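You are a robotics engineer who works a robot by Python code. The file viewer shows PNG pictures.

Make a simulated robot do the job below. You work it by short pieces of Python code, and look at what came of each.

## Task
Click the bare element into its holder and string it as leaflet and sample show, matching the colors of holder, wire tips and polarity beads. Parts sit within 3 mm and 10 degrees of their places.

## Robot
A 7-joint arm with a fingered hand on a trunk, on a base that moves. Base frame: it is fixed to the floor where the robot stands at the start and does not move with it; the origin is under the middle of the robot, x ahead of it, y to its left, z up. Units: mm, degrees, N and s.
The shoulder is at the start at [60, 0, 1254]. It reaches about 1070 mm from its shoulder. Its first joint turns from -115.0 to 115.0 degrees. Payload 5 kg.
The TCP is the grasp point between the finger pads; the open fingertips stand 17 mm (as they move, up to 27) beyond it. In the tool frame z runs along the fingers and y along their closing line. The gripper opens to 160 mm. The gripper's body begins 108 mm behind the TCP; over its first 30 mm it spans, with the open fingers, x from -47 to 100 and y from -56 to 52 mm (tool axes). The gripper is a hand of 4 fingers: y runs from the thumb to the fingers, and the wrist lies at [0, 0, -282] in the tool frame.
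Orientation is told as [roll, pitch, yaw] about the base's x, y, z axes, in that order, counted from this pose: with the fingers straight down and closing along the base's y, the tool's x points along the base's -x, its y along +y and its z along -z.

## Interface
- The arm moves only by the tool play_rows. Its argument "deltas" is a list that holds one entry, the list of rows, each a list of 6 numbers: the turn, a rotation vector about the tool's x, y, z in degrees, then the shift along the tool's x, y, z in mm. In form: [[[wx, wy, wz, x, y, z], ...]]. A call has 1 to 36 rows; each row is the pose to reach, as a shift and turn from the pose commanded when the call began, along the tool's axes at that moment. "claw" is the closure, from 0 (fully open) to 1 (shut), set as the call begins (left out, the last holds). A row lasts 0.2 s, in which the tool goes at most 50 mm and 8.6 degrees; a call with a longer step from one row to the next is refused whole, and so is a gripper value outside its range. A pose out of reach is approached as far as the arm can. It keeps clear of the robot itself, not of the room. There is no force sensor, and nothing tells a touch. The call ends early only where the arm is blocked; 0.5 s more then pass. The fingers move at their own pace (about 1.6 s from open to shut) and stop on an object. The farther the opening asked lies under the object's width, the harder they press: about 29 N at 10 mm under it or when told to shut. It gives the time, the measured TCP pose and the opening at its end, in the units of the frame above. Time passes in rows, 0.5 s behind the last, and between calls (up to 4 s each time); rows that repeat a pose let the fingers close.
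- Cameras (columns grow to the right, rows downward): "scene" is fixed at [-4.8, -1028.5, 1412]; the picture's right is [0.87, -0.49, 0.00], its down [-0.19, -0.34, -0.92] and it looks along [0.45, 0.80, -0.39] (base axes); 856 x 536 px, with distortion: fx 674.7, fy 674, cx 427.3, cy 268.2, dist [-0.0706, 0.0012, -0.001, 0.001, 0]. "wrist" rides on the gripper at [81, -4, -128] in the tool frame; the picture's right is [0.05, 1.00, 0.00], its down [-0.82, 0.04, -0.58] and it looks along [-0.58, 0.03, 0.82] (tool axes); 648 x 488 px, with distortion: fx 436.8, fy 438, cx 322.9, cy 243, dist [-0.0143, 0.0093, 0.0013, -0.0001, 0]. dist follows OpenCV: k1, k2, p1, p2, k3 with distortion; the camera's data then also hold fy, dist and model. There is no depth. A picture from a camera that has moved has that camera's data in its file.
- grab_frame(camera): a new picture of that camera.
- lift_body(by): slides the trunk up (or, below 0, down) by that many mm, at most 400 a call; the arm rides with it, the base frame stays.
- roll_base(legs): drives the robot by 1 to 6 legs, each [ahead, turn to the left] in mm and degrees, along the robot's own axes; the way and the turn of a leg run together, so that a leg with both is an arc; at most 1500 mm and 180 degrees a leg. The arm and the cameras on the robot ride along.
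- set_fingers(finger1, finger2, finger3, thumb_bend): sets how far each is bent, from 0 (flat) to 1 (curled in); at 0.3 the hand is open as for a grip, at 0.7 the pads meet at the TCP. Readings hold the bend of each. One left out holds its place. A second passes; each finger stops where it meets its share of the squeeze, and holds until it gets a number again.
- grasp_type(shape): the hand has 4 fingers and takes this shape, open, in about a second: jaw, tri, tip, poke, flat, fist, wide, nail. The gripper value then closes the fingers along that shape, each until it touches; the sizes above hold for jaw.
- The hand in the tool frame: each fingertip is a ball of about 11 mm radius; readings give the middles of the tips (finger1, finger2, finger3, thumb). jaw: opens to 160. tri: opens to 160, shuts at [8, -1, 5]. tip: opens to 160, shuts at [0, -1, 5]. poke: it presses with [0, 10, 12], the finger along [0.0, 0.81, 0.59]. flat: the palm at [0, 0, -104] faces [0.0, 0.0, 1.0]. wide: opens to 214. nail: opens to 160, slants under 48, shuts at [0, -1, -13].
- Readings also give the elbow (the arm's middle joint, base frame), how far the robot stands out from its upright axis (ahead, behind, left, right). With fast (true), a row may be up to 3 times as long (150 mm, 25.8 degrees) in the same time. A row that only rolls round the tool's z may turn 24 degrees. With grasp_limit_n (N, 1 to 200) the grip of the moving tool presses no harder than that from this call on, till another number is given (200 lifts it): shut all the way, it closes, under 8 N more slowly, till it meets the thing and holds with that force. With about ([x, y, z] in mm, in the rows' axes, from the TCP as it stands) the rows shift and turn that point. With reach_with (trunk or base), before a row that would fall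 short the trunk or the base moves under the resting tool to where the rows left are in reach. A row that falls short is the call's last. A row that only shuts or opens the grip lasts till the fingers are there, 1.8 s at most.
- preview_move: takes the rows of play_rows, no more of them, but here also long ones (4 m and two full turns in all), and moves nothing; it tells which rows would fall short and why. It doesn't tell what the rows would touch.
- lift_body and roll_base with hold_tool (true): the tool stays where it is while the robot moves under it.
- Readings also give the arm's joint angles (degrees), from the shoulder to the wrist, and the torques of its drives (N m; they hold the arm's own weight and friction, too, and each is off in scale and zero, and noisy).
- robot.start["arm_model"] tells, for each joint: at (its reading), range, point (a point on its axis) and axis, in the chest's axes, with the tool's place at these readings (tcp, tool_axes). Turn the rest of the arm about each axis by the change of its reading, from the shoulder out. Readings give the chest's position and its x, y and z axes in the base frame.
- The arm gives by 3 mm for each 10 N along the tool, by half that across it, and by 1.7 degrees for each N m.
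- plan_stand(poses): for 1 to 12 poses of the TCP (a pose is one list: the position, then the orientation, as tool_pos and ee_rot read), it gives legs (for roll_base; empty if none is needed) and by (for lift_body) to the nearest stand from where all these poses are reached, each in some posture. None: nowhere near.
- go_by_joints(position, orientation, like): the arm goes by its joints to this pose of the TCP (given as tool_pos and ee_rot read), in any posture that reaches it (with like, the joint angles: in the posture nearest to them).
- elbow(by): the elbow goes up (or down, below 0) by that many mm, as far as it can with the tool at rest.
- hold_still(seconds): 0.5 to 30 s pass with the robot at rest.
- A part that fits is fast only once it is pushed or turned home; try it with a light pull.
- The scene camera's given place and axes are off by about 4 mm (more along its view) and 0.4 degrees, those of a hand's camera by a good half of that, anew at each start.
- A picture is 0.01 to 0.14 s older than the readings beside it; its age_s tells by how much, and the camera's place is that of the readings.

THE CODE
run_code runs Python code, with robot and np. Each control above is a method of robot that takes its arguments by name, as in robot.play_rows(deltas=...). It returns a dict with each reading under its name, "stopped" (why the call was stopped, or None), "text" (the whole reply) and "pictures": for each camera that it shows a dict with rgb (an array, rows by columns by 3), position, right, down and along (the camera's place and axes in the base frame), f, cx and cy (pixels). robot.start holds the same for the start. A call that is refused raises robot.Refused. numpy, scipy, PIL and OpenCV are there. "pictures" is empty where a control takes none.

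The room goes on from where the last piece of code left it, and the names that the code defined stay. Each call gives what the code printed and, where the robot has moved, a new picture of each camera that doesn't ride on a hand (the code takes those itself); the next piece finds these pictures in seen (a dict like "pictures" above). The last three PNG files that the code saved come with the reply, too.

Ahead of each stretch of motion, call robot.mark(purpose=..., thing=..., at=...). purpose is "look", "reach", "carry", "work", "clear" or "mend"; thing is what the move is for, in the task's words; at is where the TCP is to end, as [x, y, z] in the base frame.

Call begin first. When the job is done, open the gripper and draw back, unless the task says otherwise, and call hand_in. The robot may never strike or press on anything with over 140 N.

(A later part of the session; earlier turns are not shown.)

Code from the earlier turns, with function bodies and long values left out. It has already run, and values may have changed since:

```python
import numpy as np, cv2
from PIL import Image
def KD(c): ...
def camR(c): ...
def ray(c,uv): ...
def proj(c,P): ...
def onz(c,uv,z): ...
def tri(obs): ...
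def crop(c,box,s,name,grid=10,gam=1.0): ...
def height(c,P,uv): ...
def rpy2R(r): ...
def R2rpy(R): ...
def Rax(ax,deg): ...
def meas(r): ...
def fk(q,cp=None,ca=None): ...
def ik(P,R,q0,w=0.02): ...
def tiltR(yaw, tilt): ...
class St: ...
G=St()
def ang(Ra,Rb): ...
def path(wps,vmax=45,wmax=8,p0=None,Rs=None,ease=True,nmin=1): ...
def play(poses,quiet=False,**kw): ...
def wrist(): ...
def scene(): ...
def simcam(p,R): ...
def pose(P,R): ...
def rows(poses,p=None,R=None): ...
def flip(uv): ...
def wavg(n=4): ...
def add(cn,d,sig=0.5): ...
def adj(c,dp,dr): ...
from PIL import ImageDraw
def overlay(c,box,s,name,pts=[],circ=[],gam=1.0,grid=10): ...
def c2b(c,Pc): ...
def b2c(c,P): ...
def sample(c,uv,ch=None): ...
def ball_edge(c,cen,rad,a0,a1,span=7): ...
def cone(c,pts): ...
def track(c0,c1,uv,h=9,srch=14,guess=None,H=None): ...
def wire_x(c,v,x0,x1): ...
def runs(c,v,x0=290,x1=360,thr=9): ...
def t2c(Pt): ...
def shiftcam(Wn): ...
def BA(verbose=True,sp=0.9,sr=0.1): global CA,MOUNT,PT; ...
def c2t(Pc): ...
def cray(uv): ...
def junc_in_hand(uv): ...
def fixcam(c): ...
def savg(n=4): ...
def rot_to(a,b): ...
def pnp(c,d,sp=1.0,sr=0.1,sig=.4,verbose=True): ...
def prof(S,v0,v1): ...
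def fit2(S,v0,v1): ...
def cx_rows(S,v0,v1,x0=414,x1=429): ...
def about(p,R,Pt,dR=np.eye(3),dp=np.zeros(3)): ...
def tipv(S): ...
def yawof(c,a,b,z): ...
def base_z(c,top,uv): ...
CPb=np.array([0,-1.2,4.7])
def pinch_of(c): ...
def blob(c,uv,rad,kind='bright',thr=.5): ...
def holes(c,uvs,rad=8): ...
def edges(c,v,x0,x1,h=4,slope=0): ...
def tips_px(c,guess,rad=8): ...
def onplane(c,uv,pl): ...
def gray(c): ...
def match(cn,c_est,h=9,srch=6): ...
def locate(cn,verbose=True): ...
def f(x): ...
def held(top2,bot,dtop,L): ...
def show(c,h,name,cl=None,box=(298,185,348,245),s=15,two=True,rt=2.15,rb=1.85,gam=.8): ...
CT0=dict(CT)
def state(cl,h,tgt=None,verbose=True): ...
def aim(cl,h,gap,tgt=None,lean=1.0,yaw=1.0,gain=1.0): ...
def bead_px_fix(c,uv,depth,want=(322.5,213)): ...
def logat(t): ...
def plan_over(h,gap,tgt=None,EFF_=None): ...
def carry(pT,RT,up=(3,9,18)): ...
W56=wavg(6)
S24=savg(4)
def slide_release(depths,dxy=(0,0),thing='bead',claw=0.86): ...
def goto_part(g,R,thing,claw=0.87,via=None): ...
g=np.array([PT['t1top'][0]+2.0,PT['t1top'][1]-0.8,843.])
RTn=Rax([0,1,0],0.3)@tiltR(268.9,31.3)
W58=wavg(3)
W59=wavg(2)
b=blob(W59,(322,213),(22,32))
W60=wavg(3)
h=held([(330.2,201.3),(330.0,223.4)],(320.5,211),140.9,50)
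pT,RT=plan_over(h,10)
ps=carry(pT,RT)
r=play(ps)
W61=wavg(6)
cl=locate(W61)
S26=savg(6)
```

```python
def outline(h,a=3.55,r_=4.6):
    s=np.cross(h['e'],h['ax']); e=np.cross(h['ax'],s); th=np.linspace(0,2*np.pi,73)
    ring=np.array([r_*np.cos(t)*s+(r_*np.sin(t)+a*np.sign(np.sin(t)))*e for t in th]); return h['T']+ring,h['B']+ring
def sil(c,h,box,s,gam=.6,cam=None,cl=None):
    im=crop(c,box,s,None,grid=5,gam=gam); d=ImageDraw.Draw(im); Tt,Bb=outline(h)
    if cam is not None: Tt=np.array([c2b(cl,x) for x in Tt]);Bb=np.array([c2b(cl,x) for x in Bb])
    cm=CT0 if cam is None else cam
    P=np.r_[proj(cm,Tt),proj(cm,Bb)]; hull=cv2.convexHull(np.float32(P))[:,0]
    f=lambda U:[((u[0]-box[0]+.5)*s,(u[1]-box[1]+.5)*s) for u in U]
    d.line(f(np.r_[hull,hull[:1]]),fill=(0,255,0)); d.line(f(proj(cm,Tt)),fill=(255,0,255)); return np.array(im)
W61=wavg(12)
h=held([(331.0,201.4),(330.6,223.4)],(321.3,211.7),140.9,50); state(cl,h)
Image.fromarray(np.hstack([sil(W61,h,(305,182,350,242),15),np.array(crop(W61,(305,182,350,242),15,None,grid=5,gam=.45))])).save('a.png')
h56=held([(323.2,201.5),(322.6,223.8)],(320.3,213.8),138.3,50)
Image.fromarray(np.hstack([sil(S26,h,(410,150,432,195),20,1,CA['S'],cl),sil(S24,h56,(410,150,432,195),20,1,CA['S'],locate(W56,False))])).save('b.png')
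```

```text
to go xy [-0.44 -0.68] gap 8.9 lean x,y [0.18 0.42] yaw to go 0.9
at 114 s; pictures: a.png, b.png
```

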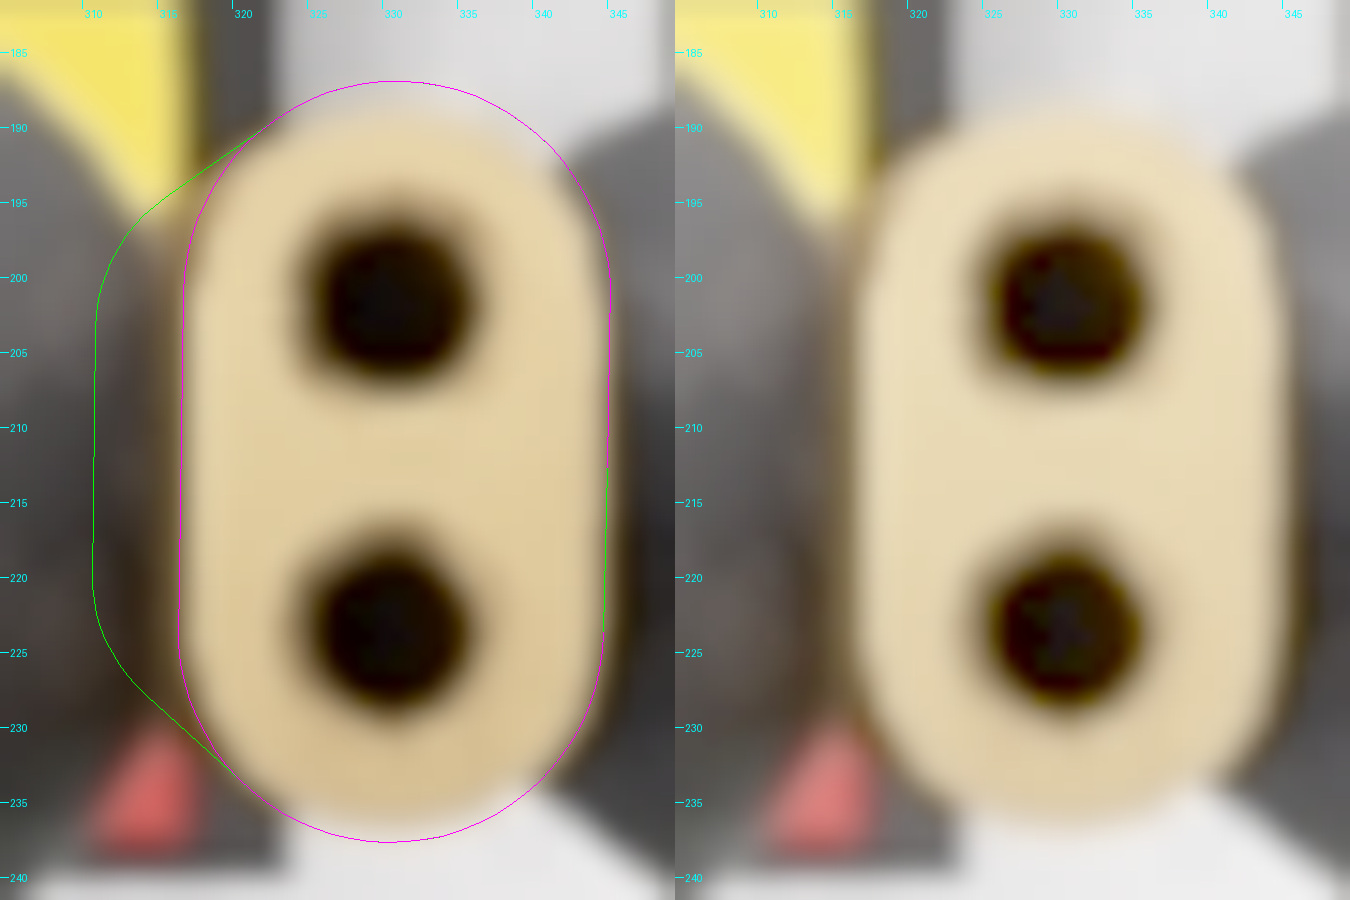

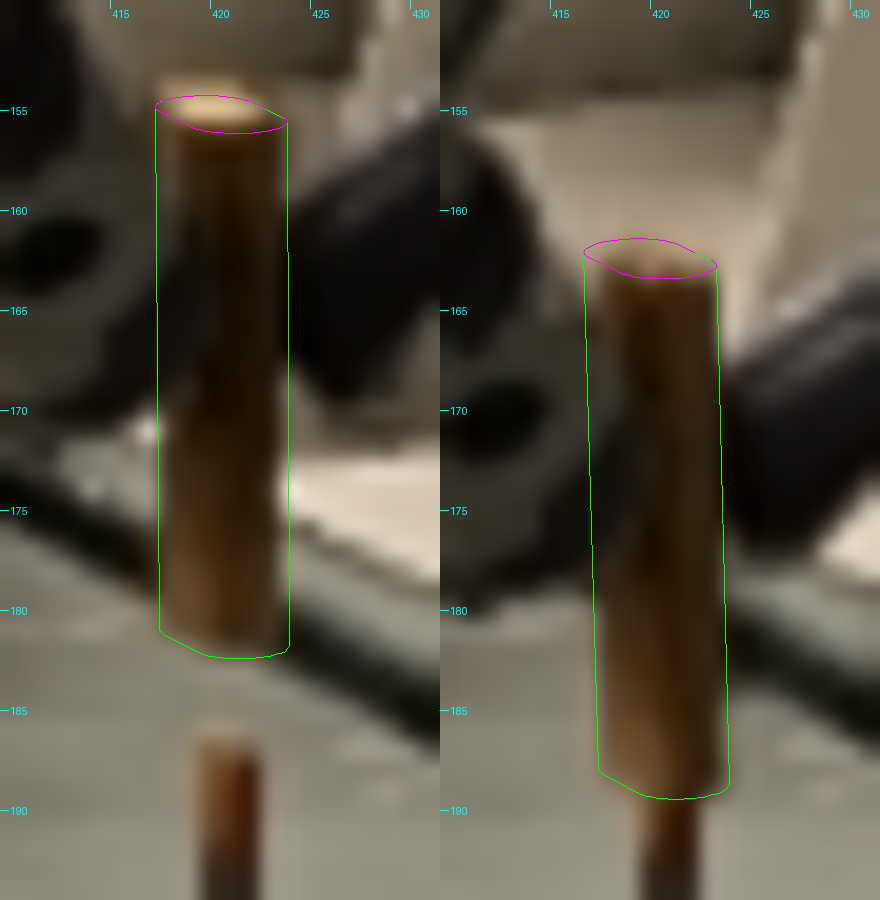

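```python
h=held([(331.0,201.4),(330.6,223.4)],(320.7,212.2),140.9,50); state(cl,h)
a=aim(cl,h,3,lean=.7,gain=.6)
r=play([((G.p+a[0])/2,a[1]),a])
W62=wavg(6); cl=locate(W62); state(cl,h); S27=savg(6)
Image.fromarray(np.hstack([sil(W62,h,(305,182,350,242),15),sil(S27,h,(410,150,432,195),20,1,CA['S'],cl)])).save('a.png')
```

```text
to go xy [-0.17 -0.47] gap 8.9 lean x,y [0.49 0.66] yaw to go 0.9
t 114.3 pos [ 587.1   47.  1102.4] err [ 0.63  1.84 -1.6 ] rot err [-0.1   0.25  0.07] w 5.6 q [70.0, 60.8, 84.5, 113.0, -55.1, 62.1, 11.8] stop None
locate [ 1.2   0.93 -1.35 -0.09  0.02  0.07] 49 med 0.06
to go xy [-1.13 -0.31] gap 3.4 lean x,y [ 0.01 -0.02] yaw to go -0.1
at 114 s; pictures: scene, a.png
```

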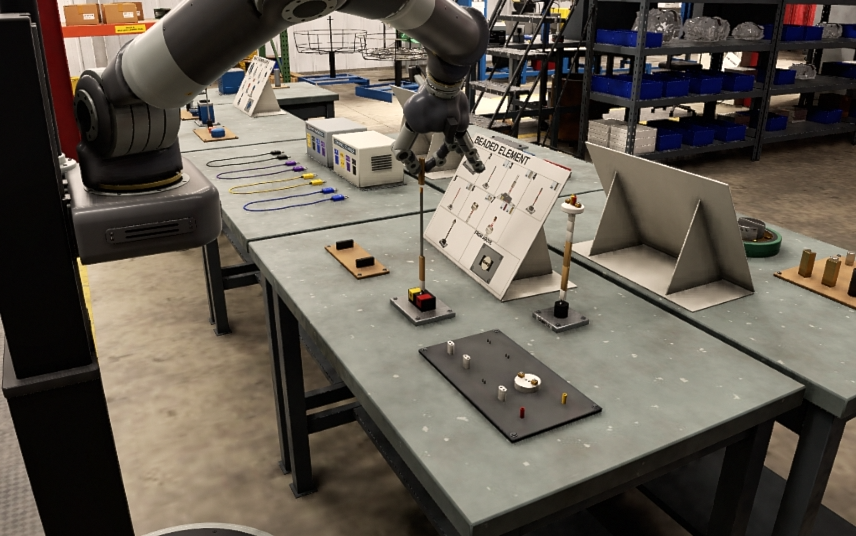

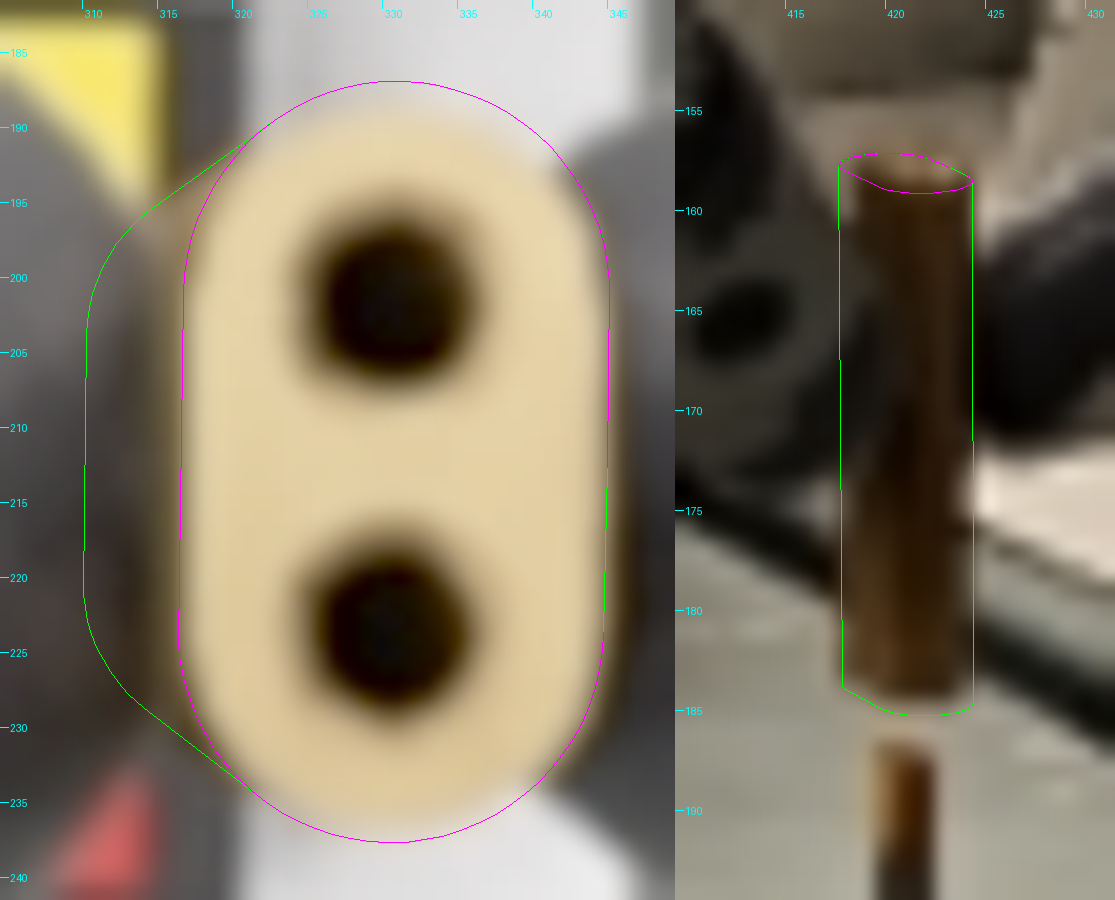

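```python
robot.mark(purpose='work',thing='tan bead onto the wires',at=[586,45,1056])
p1=G.p+[-0.45,-0.2,0]
r=play([(p1-[0,0,d],G.R) for d in (2,4.5,7.5)]); print(r['joint torques'])
W63=wavg(6); cl=locate(W63); state(cl,h); S28=savg(6)
Image.fromarray(np.hstack([sil(W63,h,(305,182,350,242),15),sil(S28,h,(410,155,432,200),20,1,CA['S'],cl)])).save('a.png')
```

```text
t 115.2 pos [ 585.9   43.2 1096. ] err [-0.12 -1.76 -0.5 ] rot err [0.1  0.16 0.02] w 5.9 q [70.3, 61.2, 83.8, 113.3, -55.3, 61.5, 11.7] stop None
[0.36, -10.86, 11.38, -4.17, 0.42, 0.04, 0.17]
locate [-0.34  1.23 -1.17  0.02 -0.01 -0.03] 50 med 0.06
to go xy [0.32 2.45] gap -2.6 lean x,y [-0.07 -0.03] yaw to go -0.1
at 115 s; pictures: scene, a.png
```

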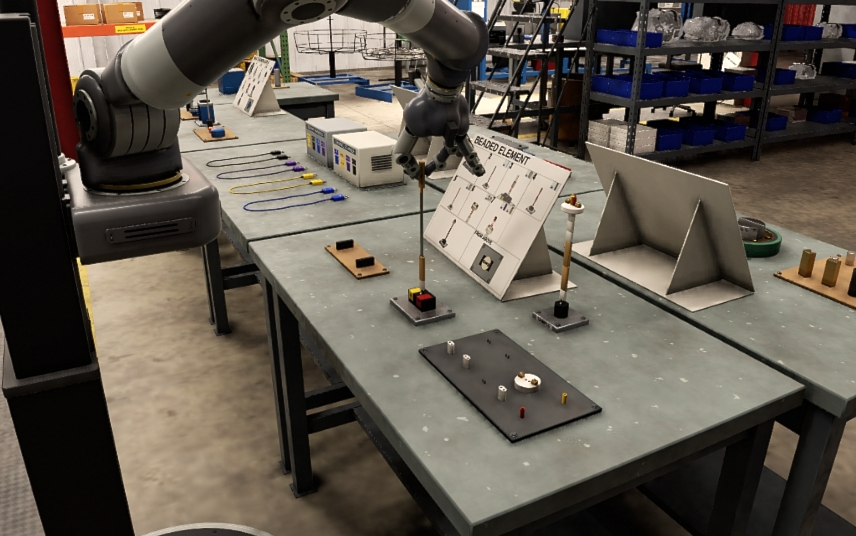

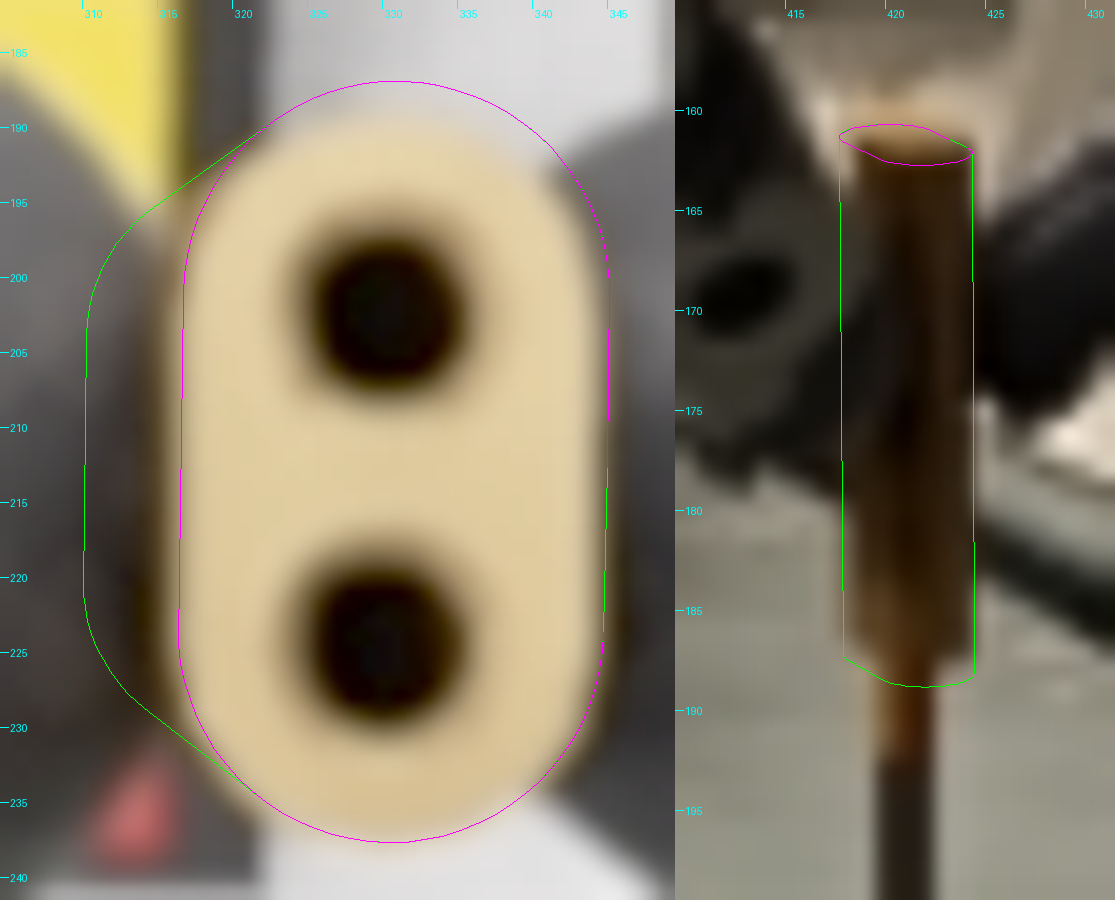

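```python
robot.mark(purpose='mend',thing='tan bead onto the wires',at=[586,46,1101])
p1=G.p+[0.2,0.5,0]
r=play([(G.p+[0,0,6],G.R),(p1+[0,0,7],G.R),(p1+[0,0,5],G.R)]); print(r['joint torques'])
W64=wavg(6); cl=locate(W64); state(cl,h); S29=savg(6)
Image.fromarray(np.hstack([sil(W64,h,(305,182,350,242),15),sil(S29,h,(410,150,432,195),20,1,CA['S'],cl)])).save('a.png')
```

```text
t 116.2 pos [ 584.1   46.  1100.4] err [-2.12  0.54 -1.1 ] rot err [-0.2   0.17 -0.08] w 6.3 q [70.2, 60.7, 84.2, 113.3, -54.9, 61.7, 11.8] stop None
[0.22, -10.5, 12.81, -4.95, 0.79, -0.11, 0.06]
locate [ 1.94  0.7  -1.48  0.09 -0.02  0.08] 50 med 0.05
to go xy [0.73 0.1 ] gap 1.4 lean x,y [-0.02  0.04] yaw to go -0.1
at 116 s; pictures: scene, a.png
```

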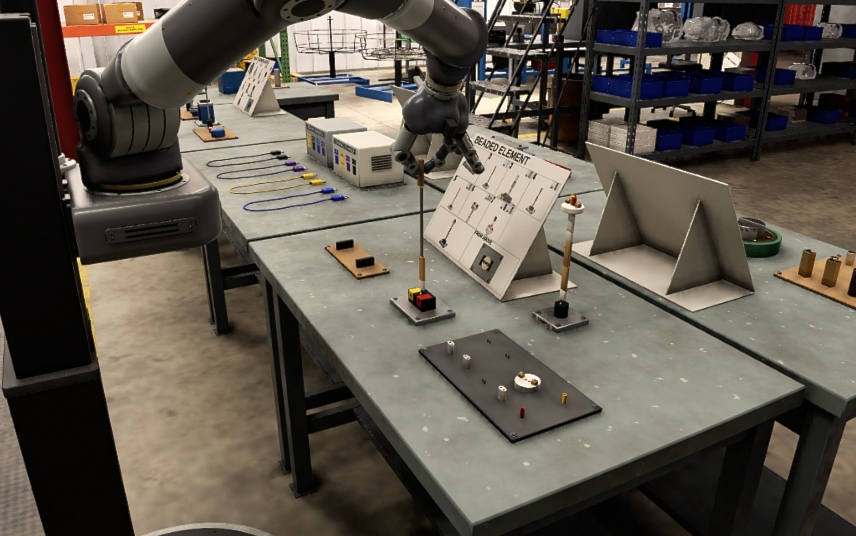

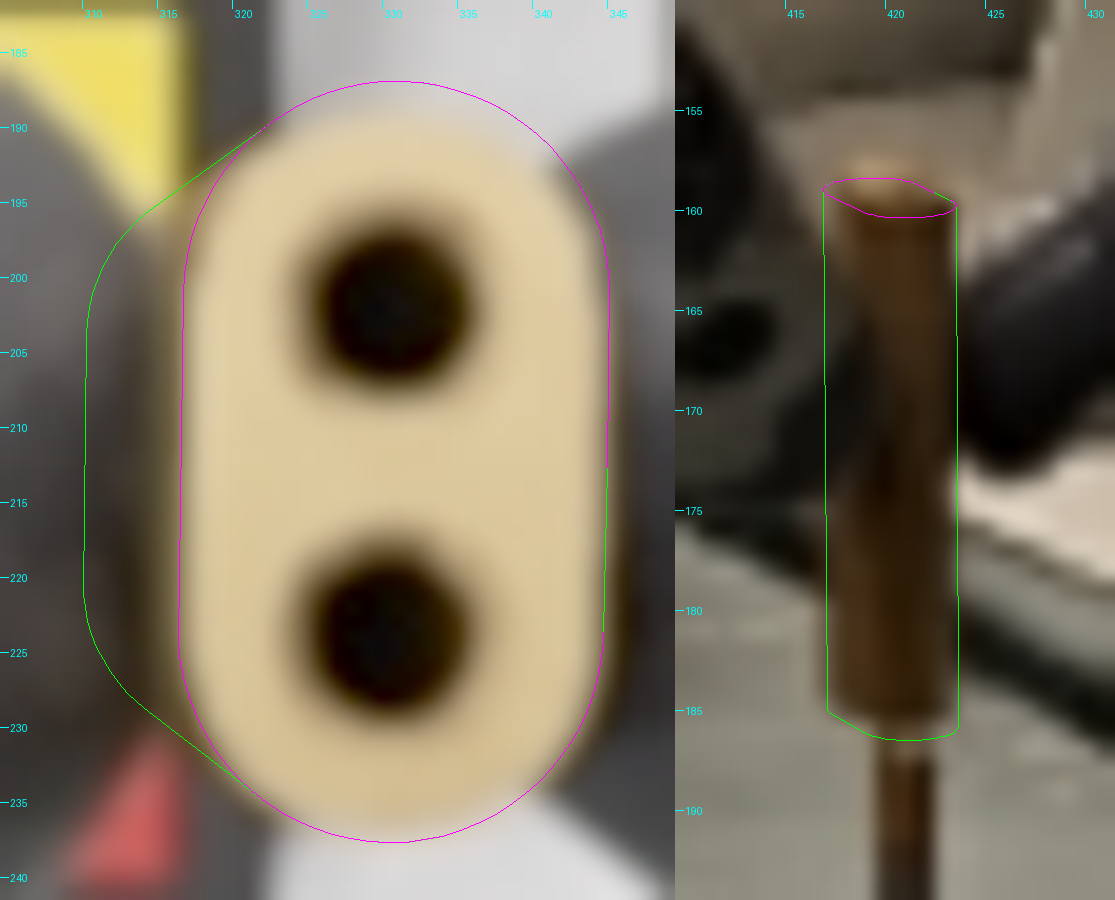

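```python
robot.mark(purpose='work',thing='tan bead onto the wires',at=[587,46,1056])
h=held([(330.9,201.8),(330.5,223.8)],(320.0,212.4),140.3,50)
r=play([(G.p+[0.7,0,-1.8],G.R)]); print(r['joint torques'])
W65=wavg(6); cl=locate(W65); state(cl,h); S30=savg(6)
Image.fromarray(np.hstack([sil(W65,h,(305,182,350,242),15),sil(S30,h,(410,150,432,195),20,1,CA['S'],cl)])).save('a.png')
```

```text
t 116.7 pos [ 586.1   45.6 1098.2] err [-0.82  0.14 -1.5 ] rot err [-0.1   0.17 -0.08] w 6.3 q [70.1, 60.8, 84.0, 113.3, -55.0, 61.6, 11.8] stop None
[-0.07, -10.83, 12.66, -4.7, 0.8, -0.08, 0.14]
locate [ 0.1   0.45 -1.45  0.16 -0.02  0.03] 50 med 0.04
to go xy [0.65 0.73] gap 0.4 lean x,y [ 0.29 -0.04] yaw to go -0.1
at 117 s; pictures: scene, a.png
```

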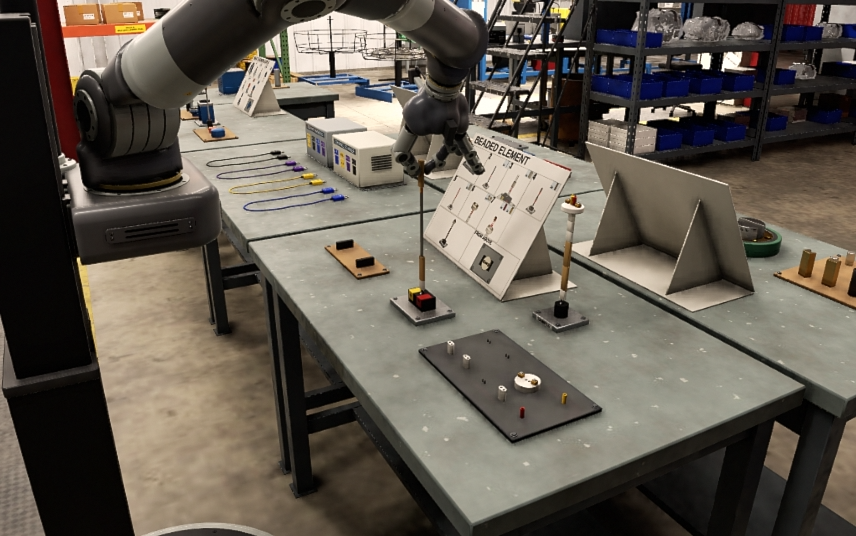

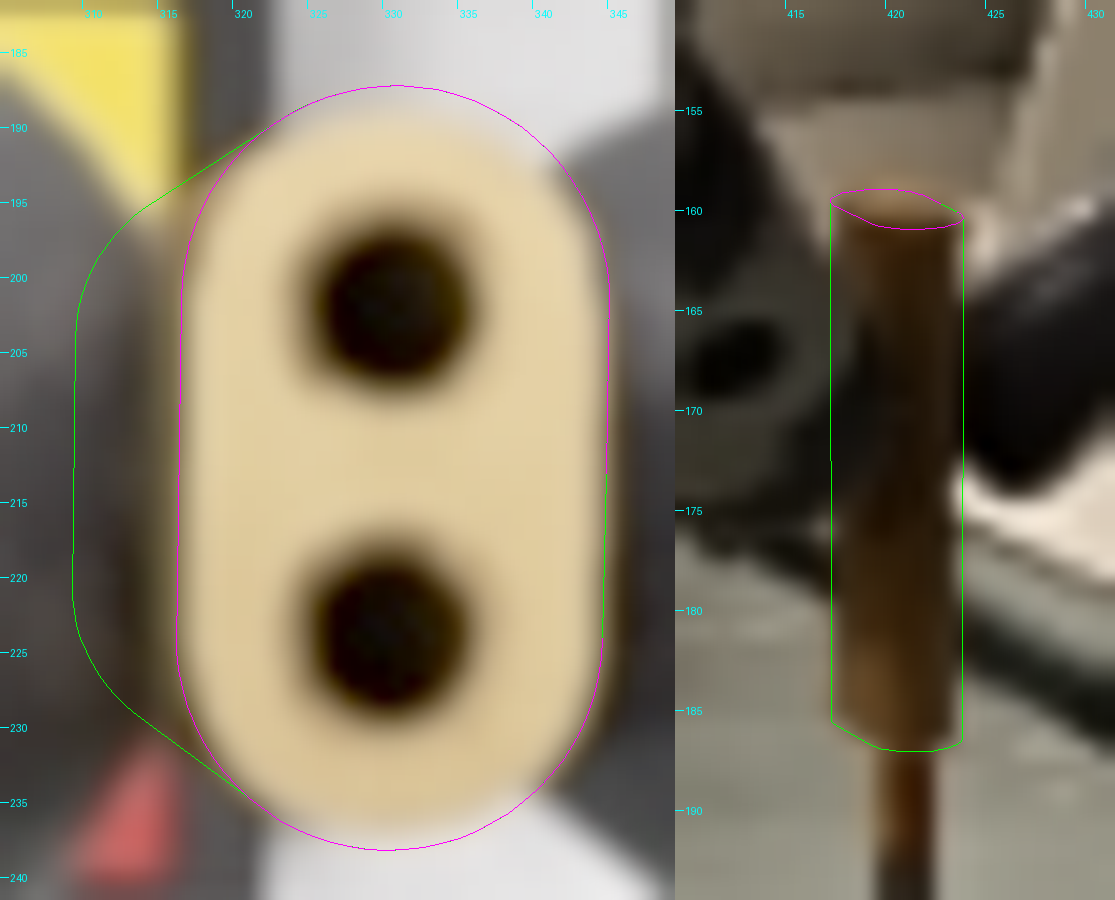

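```python
p1=G.p+[0.45,0.55,0]
r=play([(p1-[0,0,d],G.R) for d in (0.7,2.2,4.5)]); print(r['joint torques'])
W66=wavg(6); cl=locate(W66); state(cl,h); S31=savg(6)
Image.fromarray(np.hstack([sil(W66,h,(305,182,350,242),15),sil(S31,h,(410,155,432,200),20,1,CA['S'],cl)])).save('a.png')
```

```text
t 117.8 pos [ 585.2   46.9 1093.4] err [-2.17  0.89 -1.8 ] rot err [-0.1   0.17 -0.08] w 6.3 q [69.7, 61.0, 83.5, 113.3, -55.1, 61.0, 12.0] stop None
[0.25, -11.47, 12.57, -4.58, 0.74, -0.1, 0.16]
locate [ 0.78  0.75 -2.17  0.06  0.01  0.02] 50 med 0.06
to go xy [-0.39 -0.59] gap -4.0 lean x,y [ 0.27 -0.05] yaw to go -0.1
at 118 s; pictures: scene, a.png
```

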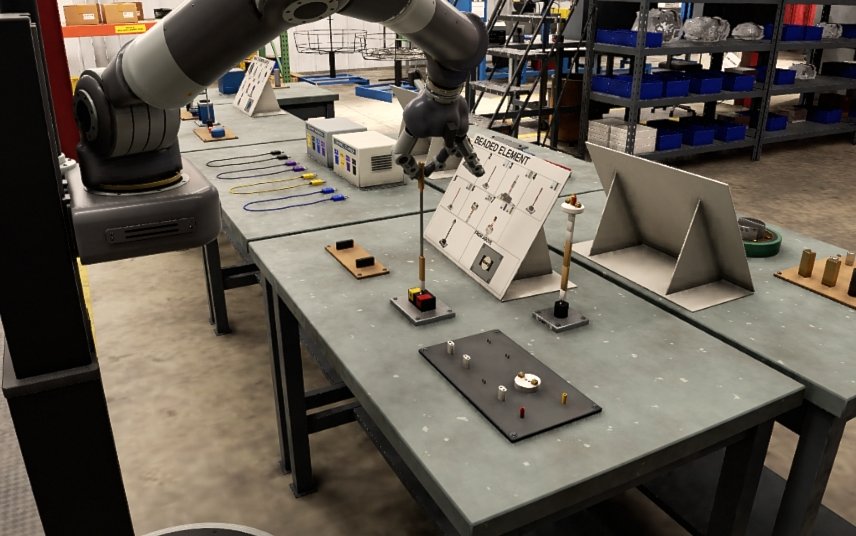

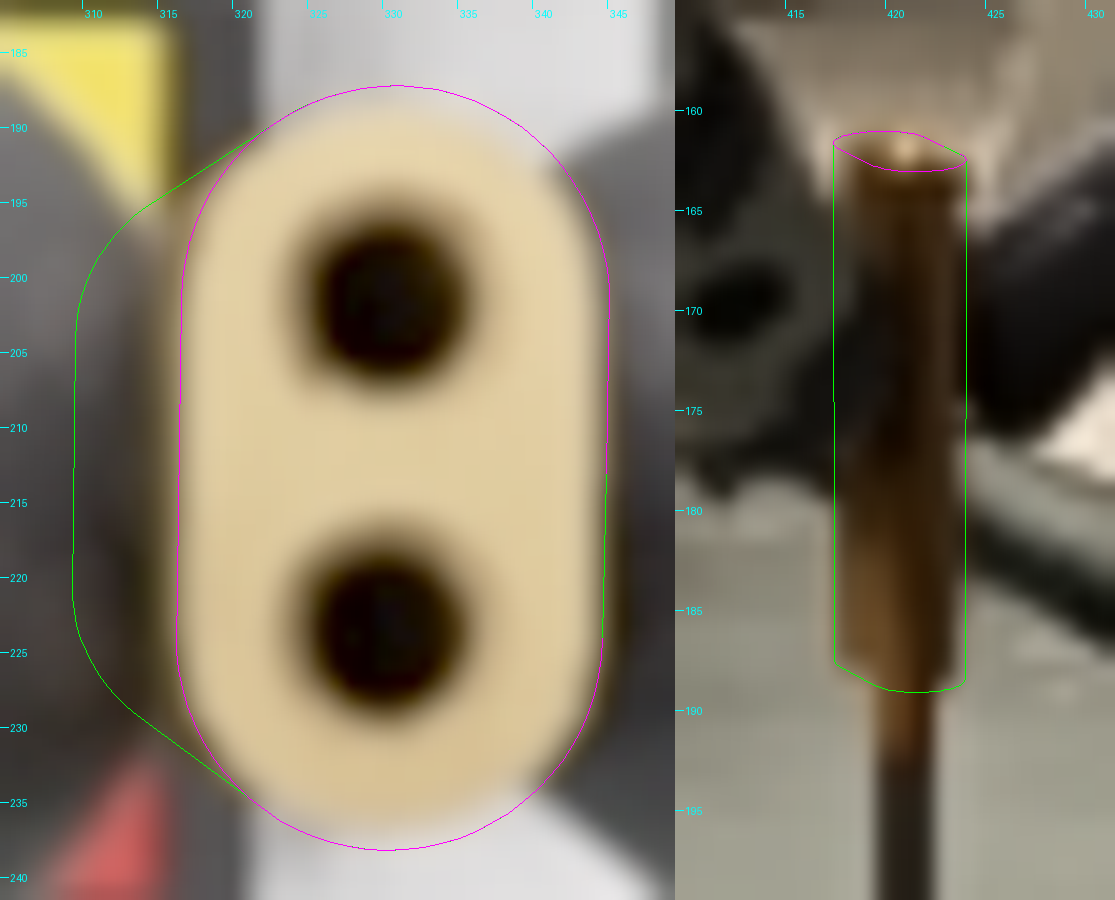

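```python
W67,S32=slide_release((5,13,22,31,37),(0,0),'tan bead',claw=0.84)
```

```text
t 119.3 pos [ 585.1   46.7 1057.2] err [-2.27  0.69 -1.  ] rot err [ 0.    0.17 -0.08] w 6.3 q [68.3, 63.5, 79.9, 114.2, -57.5, 57.3, 13.5] stop None
[0.13, -11.19, 12.43, -3.95, 0.89, -0.08, 0.09]
t 120.8 pos [ 585.1   46.9 1057. ] err [-2.27  0.89 -1.2 ] rot err [0.01 0.34 0.22] w 26.2 q [68.3, 63.5, 79.9, 114.2, -57.5, 57.3, 13.5] stop None
locate [ 0.03 -0.29 -1.29  0.05 -0.04 -0.01] 48 med 0.06
tips expected [327.62 206.07 327.24 225.96]
at 121 s; pictures: scene, a.png
```

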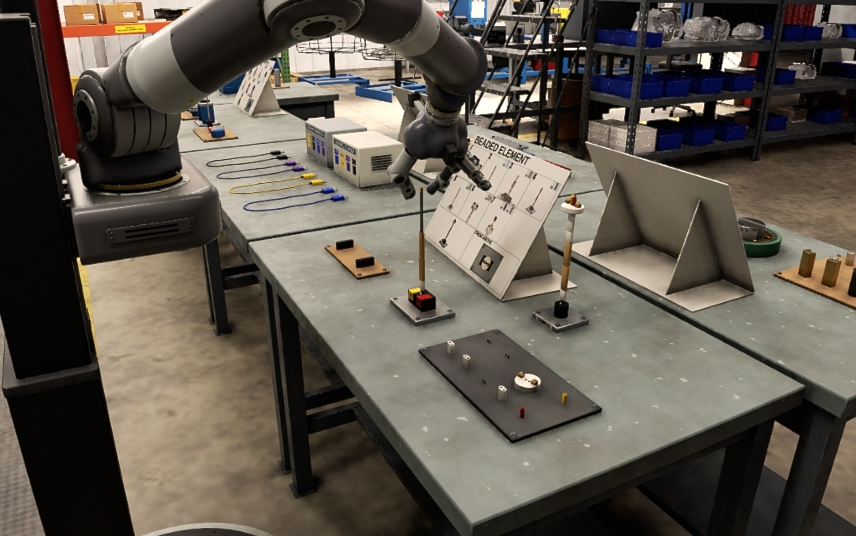

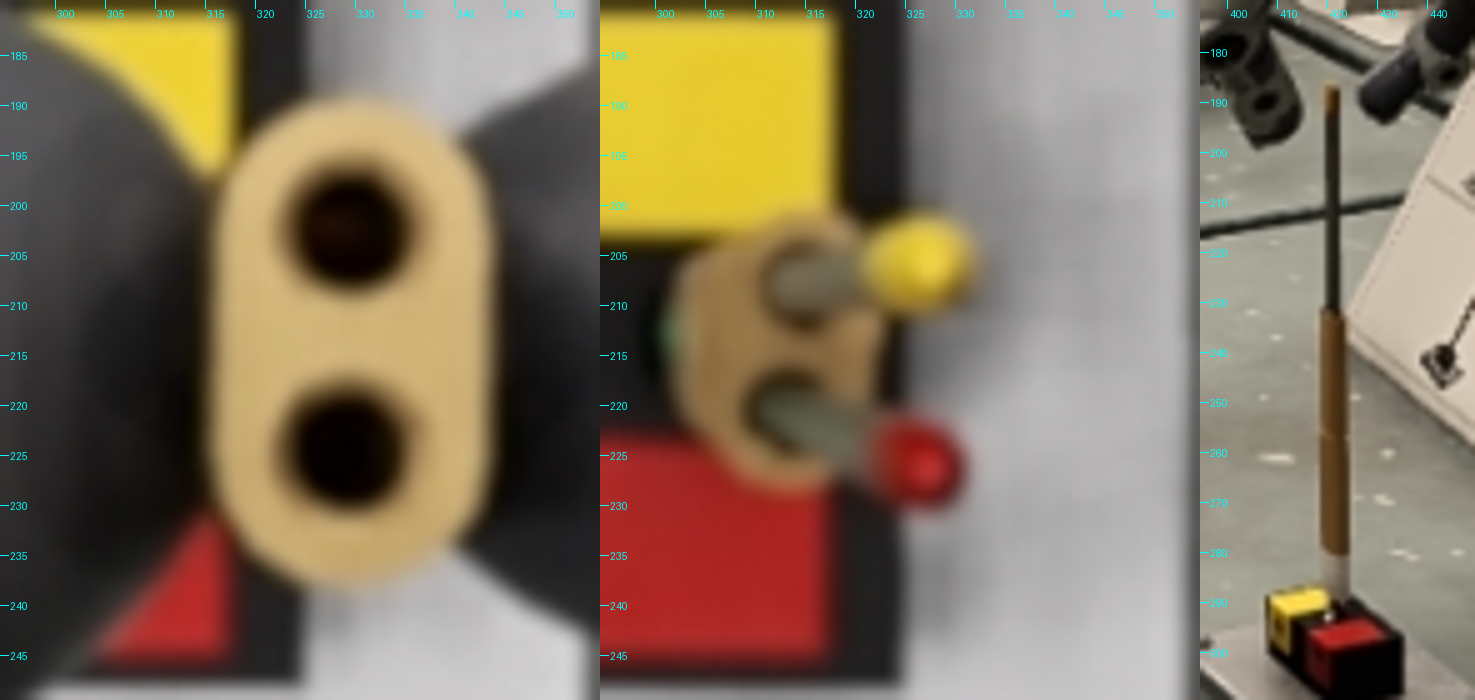

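```python
RWb=tiltR(268.6,31.3)
g=np.array([PT['w1top'][0]+0.6,PT['w1top'][1]-0.5,824.3])
r=goto_part(g,RWb,'white bead',claw=0.84)
W68=wavg(3); b=blob(W68,(323,213),(24,30)); print(b,'depth',152.3*np.sqrt(1030/b[2]),r['joint torques'])
crop(W68,(285,175,365,250),8,'a.png',grid=5)
```

```text
10 every row is in reach
fingertips at the last pose, as now bent (base frame): [[665.0, -126.0, 853.0], [566.0, -140.0, 822.0], [663.0, -177.0, 821.0], [518.0, -140.0, 824.0]]
t 123.4 pos [ 541.7 -141.1  828.9] err [-2.34  1.97  0.58] rot err [-0.1   0.09  0.05] w 26.2 q [75.9, 82.6, 59.0, 99.2, -65.4, 59.9, -16.9] stop None
(array([322.81, 217.53]), np.float64(-2.7728558204356144), 997.88) depth 154.73172118135395 [0.38, -14.94, 12.53, -0.86, 0.86, 0.31, 0.14]
at 123 s; pictures: scene, a.png
```

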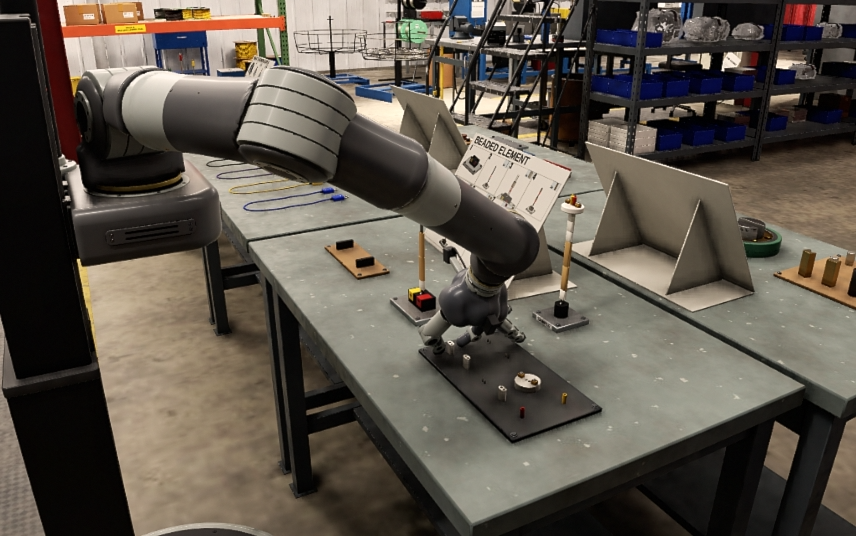

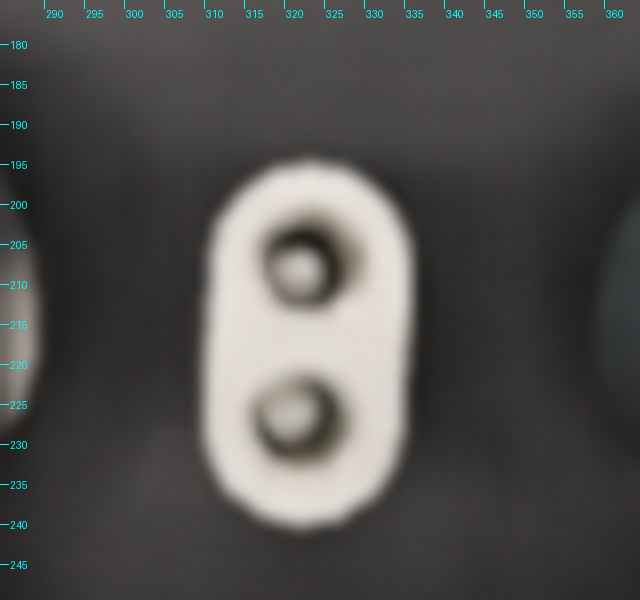

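```python
r=play([(G.p+[-0.2,-0.7,-1.2],G.R)]*3,claw=1.0,grasp_limit_n=6); print(r['fingertips'])
W69=wavg(3)
crop(W69,(298,185,348,245),15,'a.png',grid=5)
```

```text
t 124.5 pos [ 541.3 -142.2  828. ] err [-2.54  1.57  0.88] rot err [0.   0.09 0.05] w 5.3 q [75.9, 82.7, 58.9, 99.0, -65.4, 60.0, -17.1] stop None
[[29.3, 124.4, -15.3], [-0.5, 11.7, 7.5], [-30.1, 121.0, -12.2], [0.5, -16.8, 3.8]]
at 124 s; pictures: scene, a.png
```

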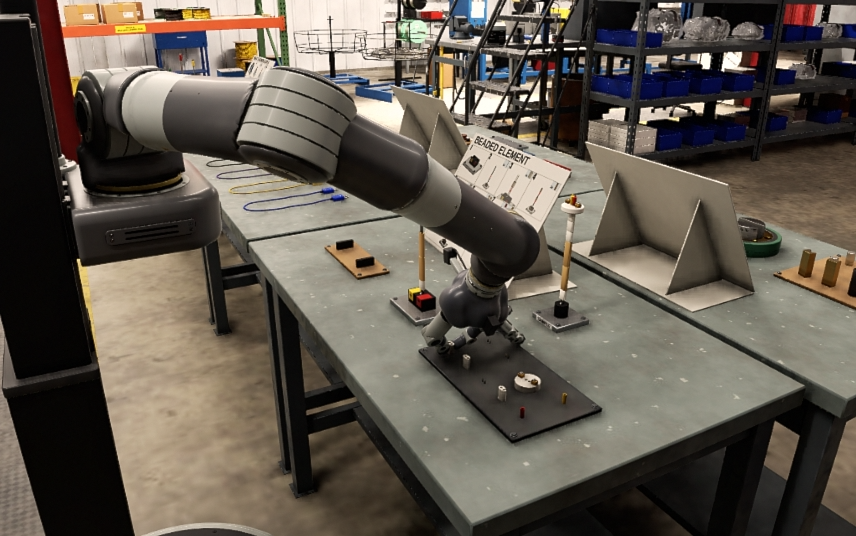

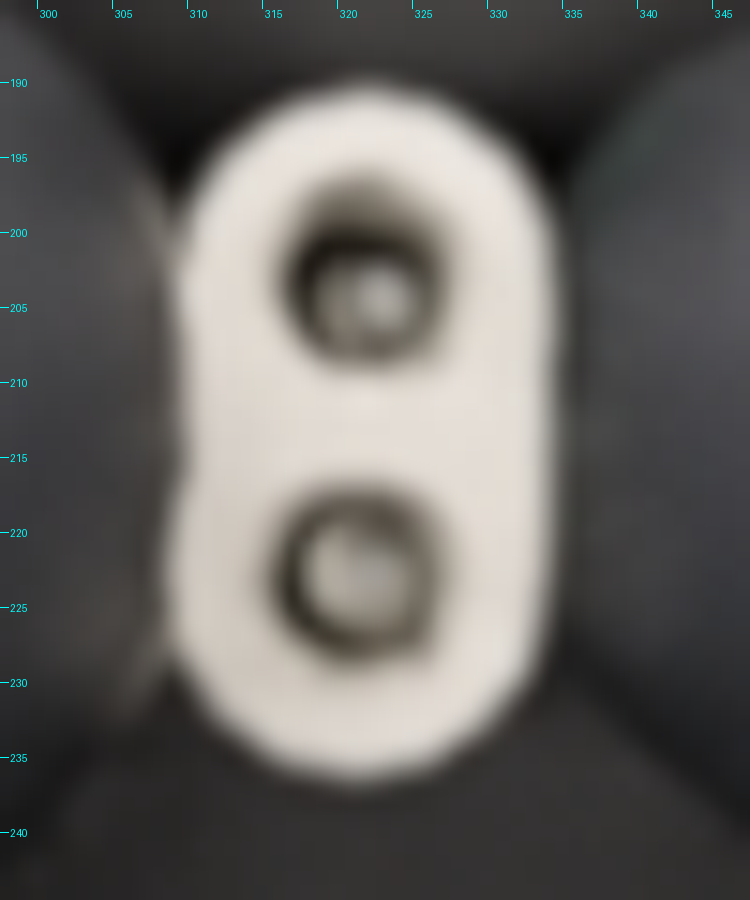

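```python
h=held([(321.9,203.2),(321.1,223.0)],(319.7,213.5),152.7,20)
pT,RT=plan_over(h,7); pT=pT+[-0.6,-1.3,0]; print(pT,R2rpy(RT))
robot.mark(purpose='carry',thing='white bead',at=[float(x) for x in pT])
ps=carry(pT,RT); print(np.array([p for p,_ in ps]).round()[-7:])
r=play(ps); print(r['fingertips'])
W70=wavg(6); cl=locate(W70); state(cl,h); show(W70,h,'a.png',cl,rb=2.1)
```

```text
[ 588.32   44.81 1088.76] [  0.85  31.89 -92.16]
[[ 554. -100. 1002.]
 [ 561.  -80. 1035.]
 [ 569.  -56. 1064.]
 [ 580.  -28. 1088.]
 [ 588.    6. 1104.]
 [ 588.   37. 1102.]
 [ 588.   45. 1089.]]
t 127.9 pos [ 586.1   45.7 1089.3] err [-2.22  0.89  0.54] rot err [ 0.01  0.21 -0.  ] w 7.3 q [68.3, 61.3, 81.9, 111.1, -53.4, 63.4, 8.7] stop None
[[29.8, 111.3, -4.2], [0.3, 11.8, 5.3], [-29.9, 110.0, -4.8], [0.4, -16.5, 3.2]]
locate [-0.06 -0.12 -0.39 -0.01 -0.01 -0.02] 51 med 0.04
to go xy [1.57 1.25] gap 9.0 lean x,y [ 0.2 -0. ] yaw to go 0.2
at 128 s; pictures: scene, a.png
```

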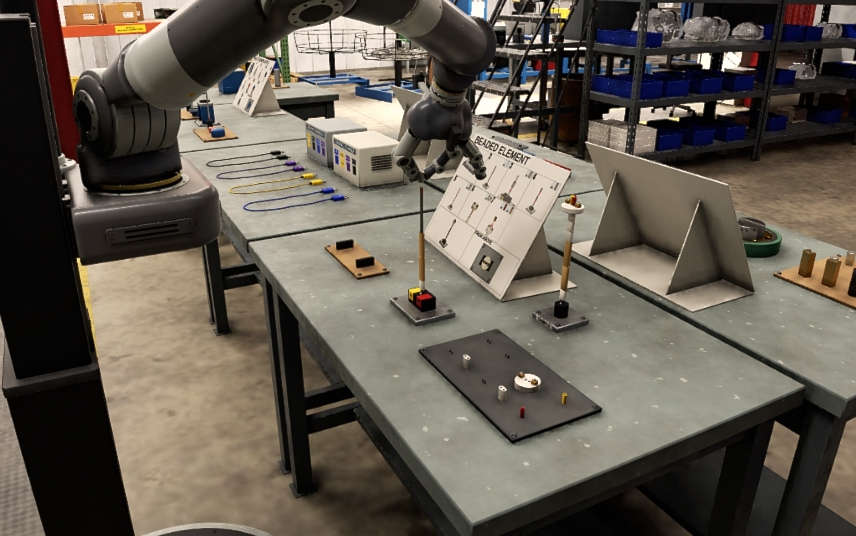

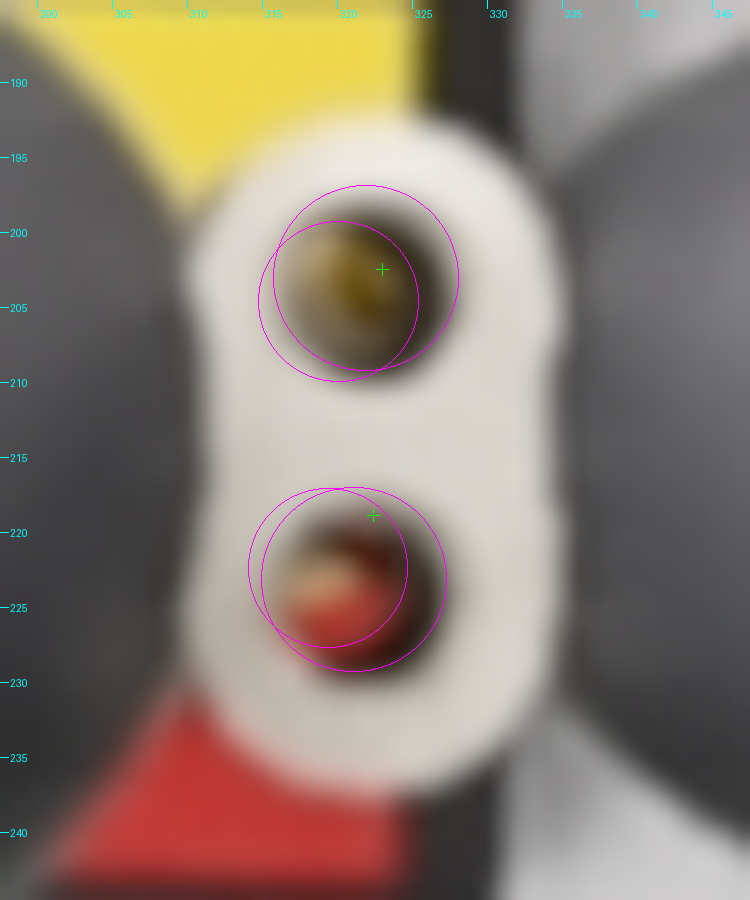

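```python
h=held([(322.2,204.4),(321.7,224.2)],(319.5,214.1),152.7,20); state(cl,h)
a=aim(cl,h,2.2,lean=0,yaw=0,gain=.7)
r=play([((G.p+a[0])/2,a[1]),a])
W71=wavg(6); cl=locate(W71); state(cl,h); show(W71,h,'a.png',cl,rb=2.1)
```

```text
to go xy [1.65 1.48] gap 9.1 lean x,y [ 0.87 -0.52] yaw to go -0.6
t 128.6 pos [ 587.9   47.1 1082.3] err [-1.58  1.25  0.42] rot err [0.01 0.21 0.1 ] w 7.3 q [67.8, 61.7, 81.0, 111.1, -53.7, 62.6, 8.9] stop None
locate [-0.35  0.93 -2.43  0.06  0.05  0.05] 51 med 0.05
to go xy [-0.32  0.35] gap 1.7 lean x,y [ 0.85 -0.55] yaw to go -0.7
at 129 s; pictures: scene, a.png
```

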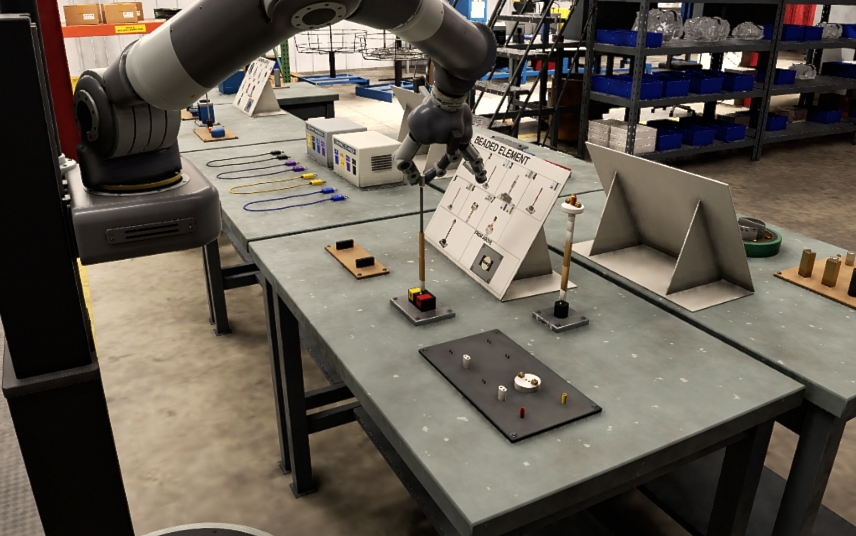

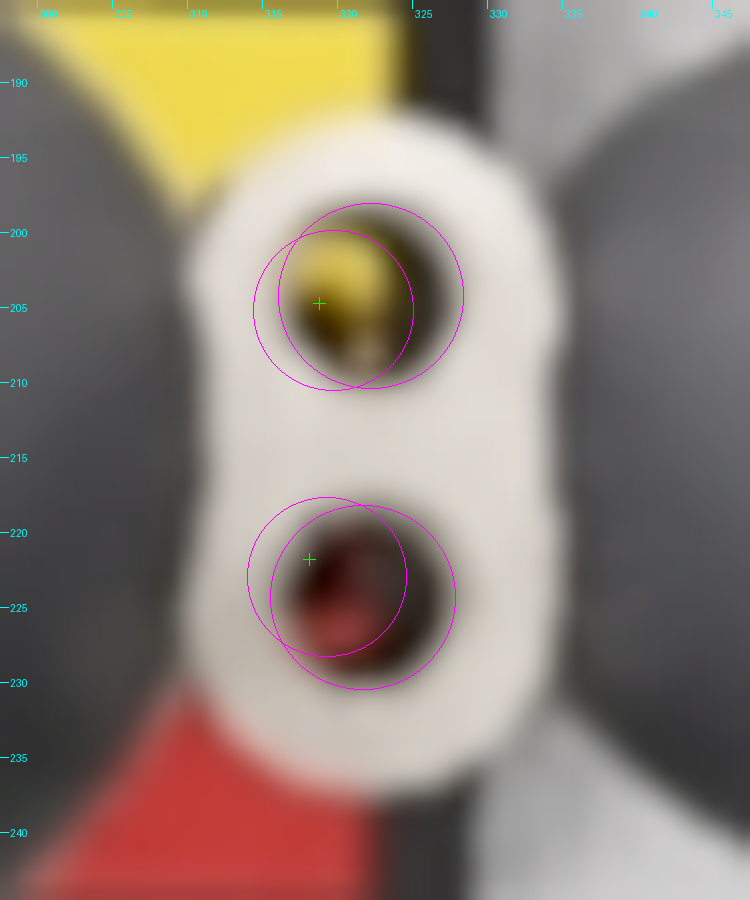

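```python
def ease_in(cl,h,thing,dxy=(0,0),depth=4.2,tgt=None):
    robot.mark(purpose='work',thing=thing+' onto the wires',at=[float(x) for x in G.p-[0,0,26]])
    t0=np.array(G.last['joint torques']); gap=-state(cl,h,tgt,False)[0][2]; p1=G.p+[dxy[0],dxy[1],0]; D=gap+depth
    r=play([(p1-[0,0,d],G.R) for d in (D*.3,D*.62,D)]); dt=np.array(r['joint torques'])-t0; print('torque change',dt)
    W=wavg(4); c2=locate(W); err,_,_=state(c2,h,tgt)
    ok=abs(dt[4])<.22 and np.linalg.norm(err[:2])<1.0 and err[2]>2.5; print('entered',ok); return ok,W,c2
ok,W72,cl=ease_in(cl,h,'white bead',(0,0.15)); show(W72,h,'b.png',cl,rb=2.1)
if ok: W73,S33=slide_release((4,10,16,20),(0,0),'white bead',claw=0.84)
```

```text
t 129.6 pos [ 588.9   46.9 1073.9] err [-0.58  0.9  -2.04] rot err [0.02 0.3  0.05] w 7.3 q [67.3, 62.2, 80.2, 111.0, -53.9, 61.9, 9.0] stop None
torque change [-0.48 -0.56 -0.14 -0.39 -0.03  0.02 -0.05]
locate [ 1.17  0.6  -0.65  0.03 -0.07  0.06] 52 med 0.04
to go xy [-1.47  0.23] gap -5.8 lean x,y [ 0.88 -0.57] yaw to go -0.7
entered False
at 130 s; pictures: scene, b.png
```

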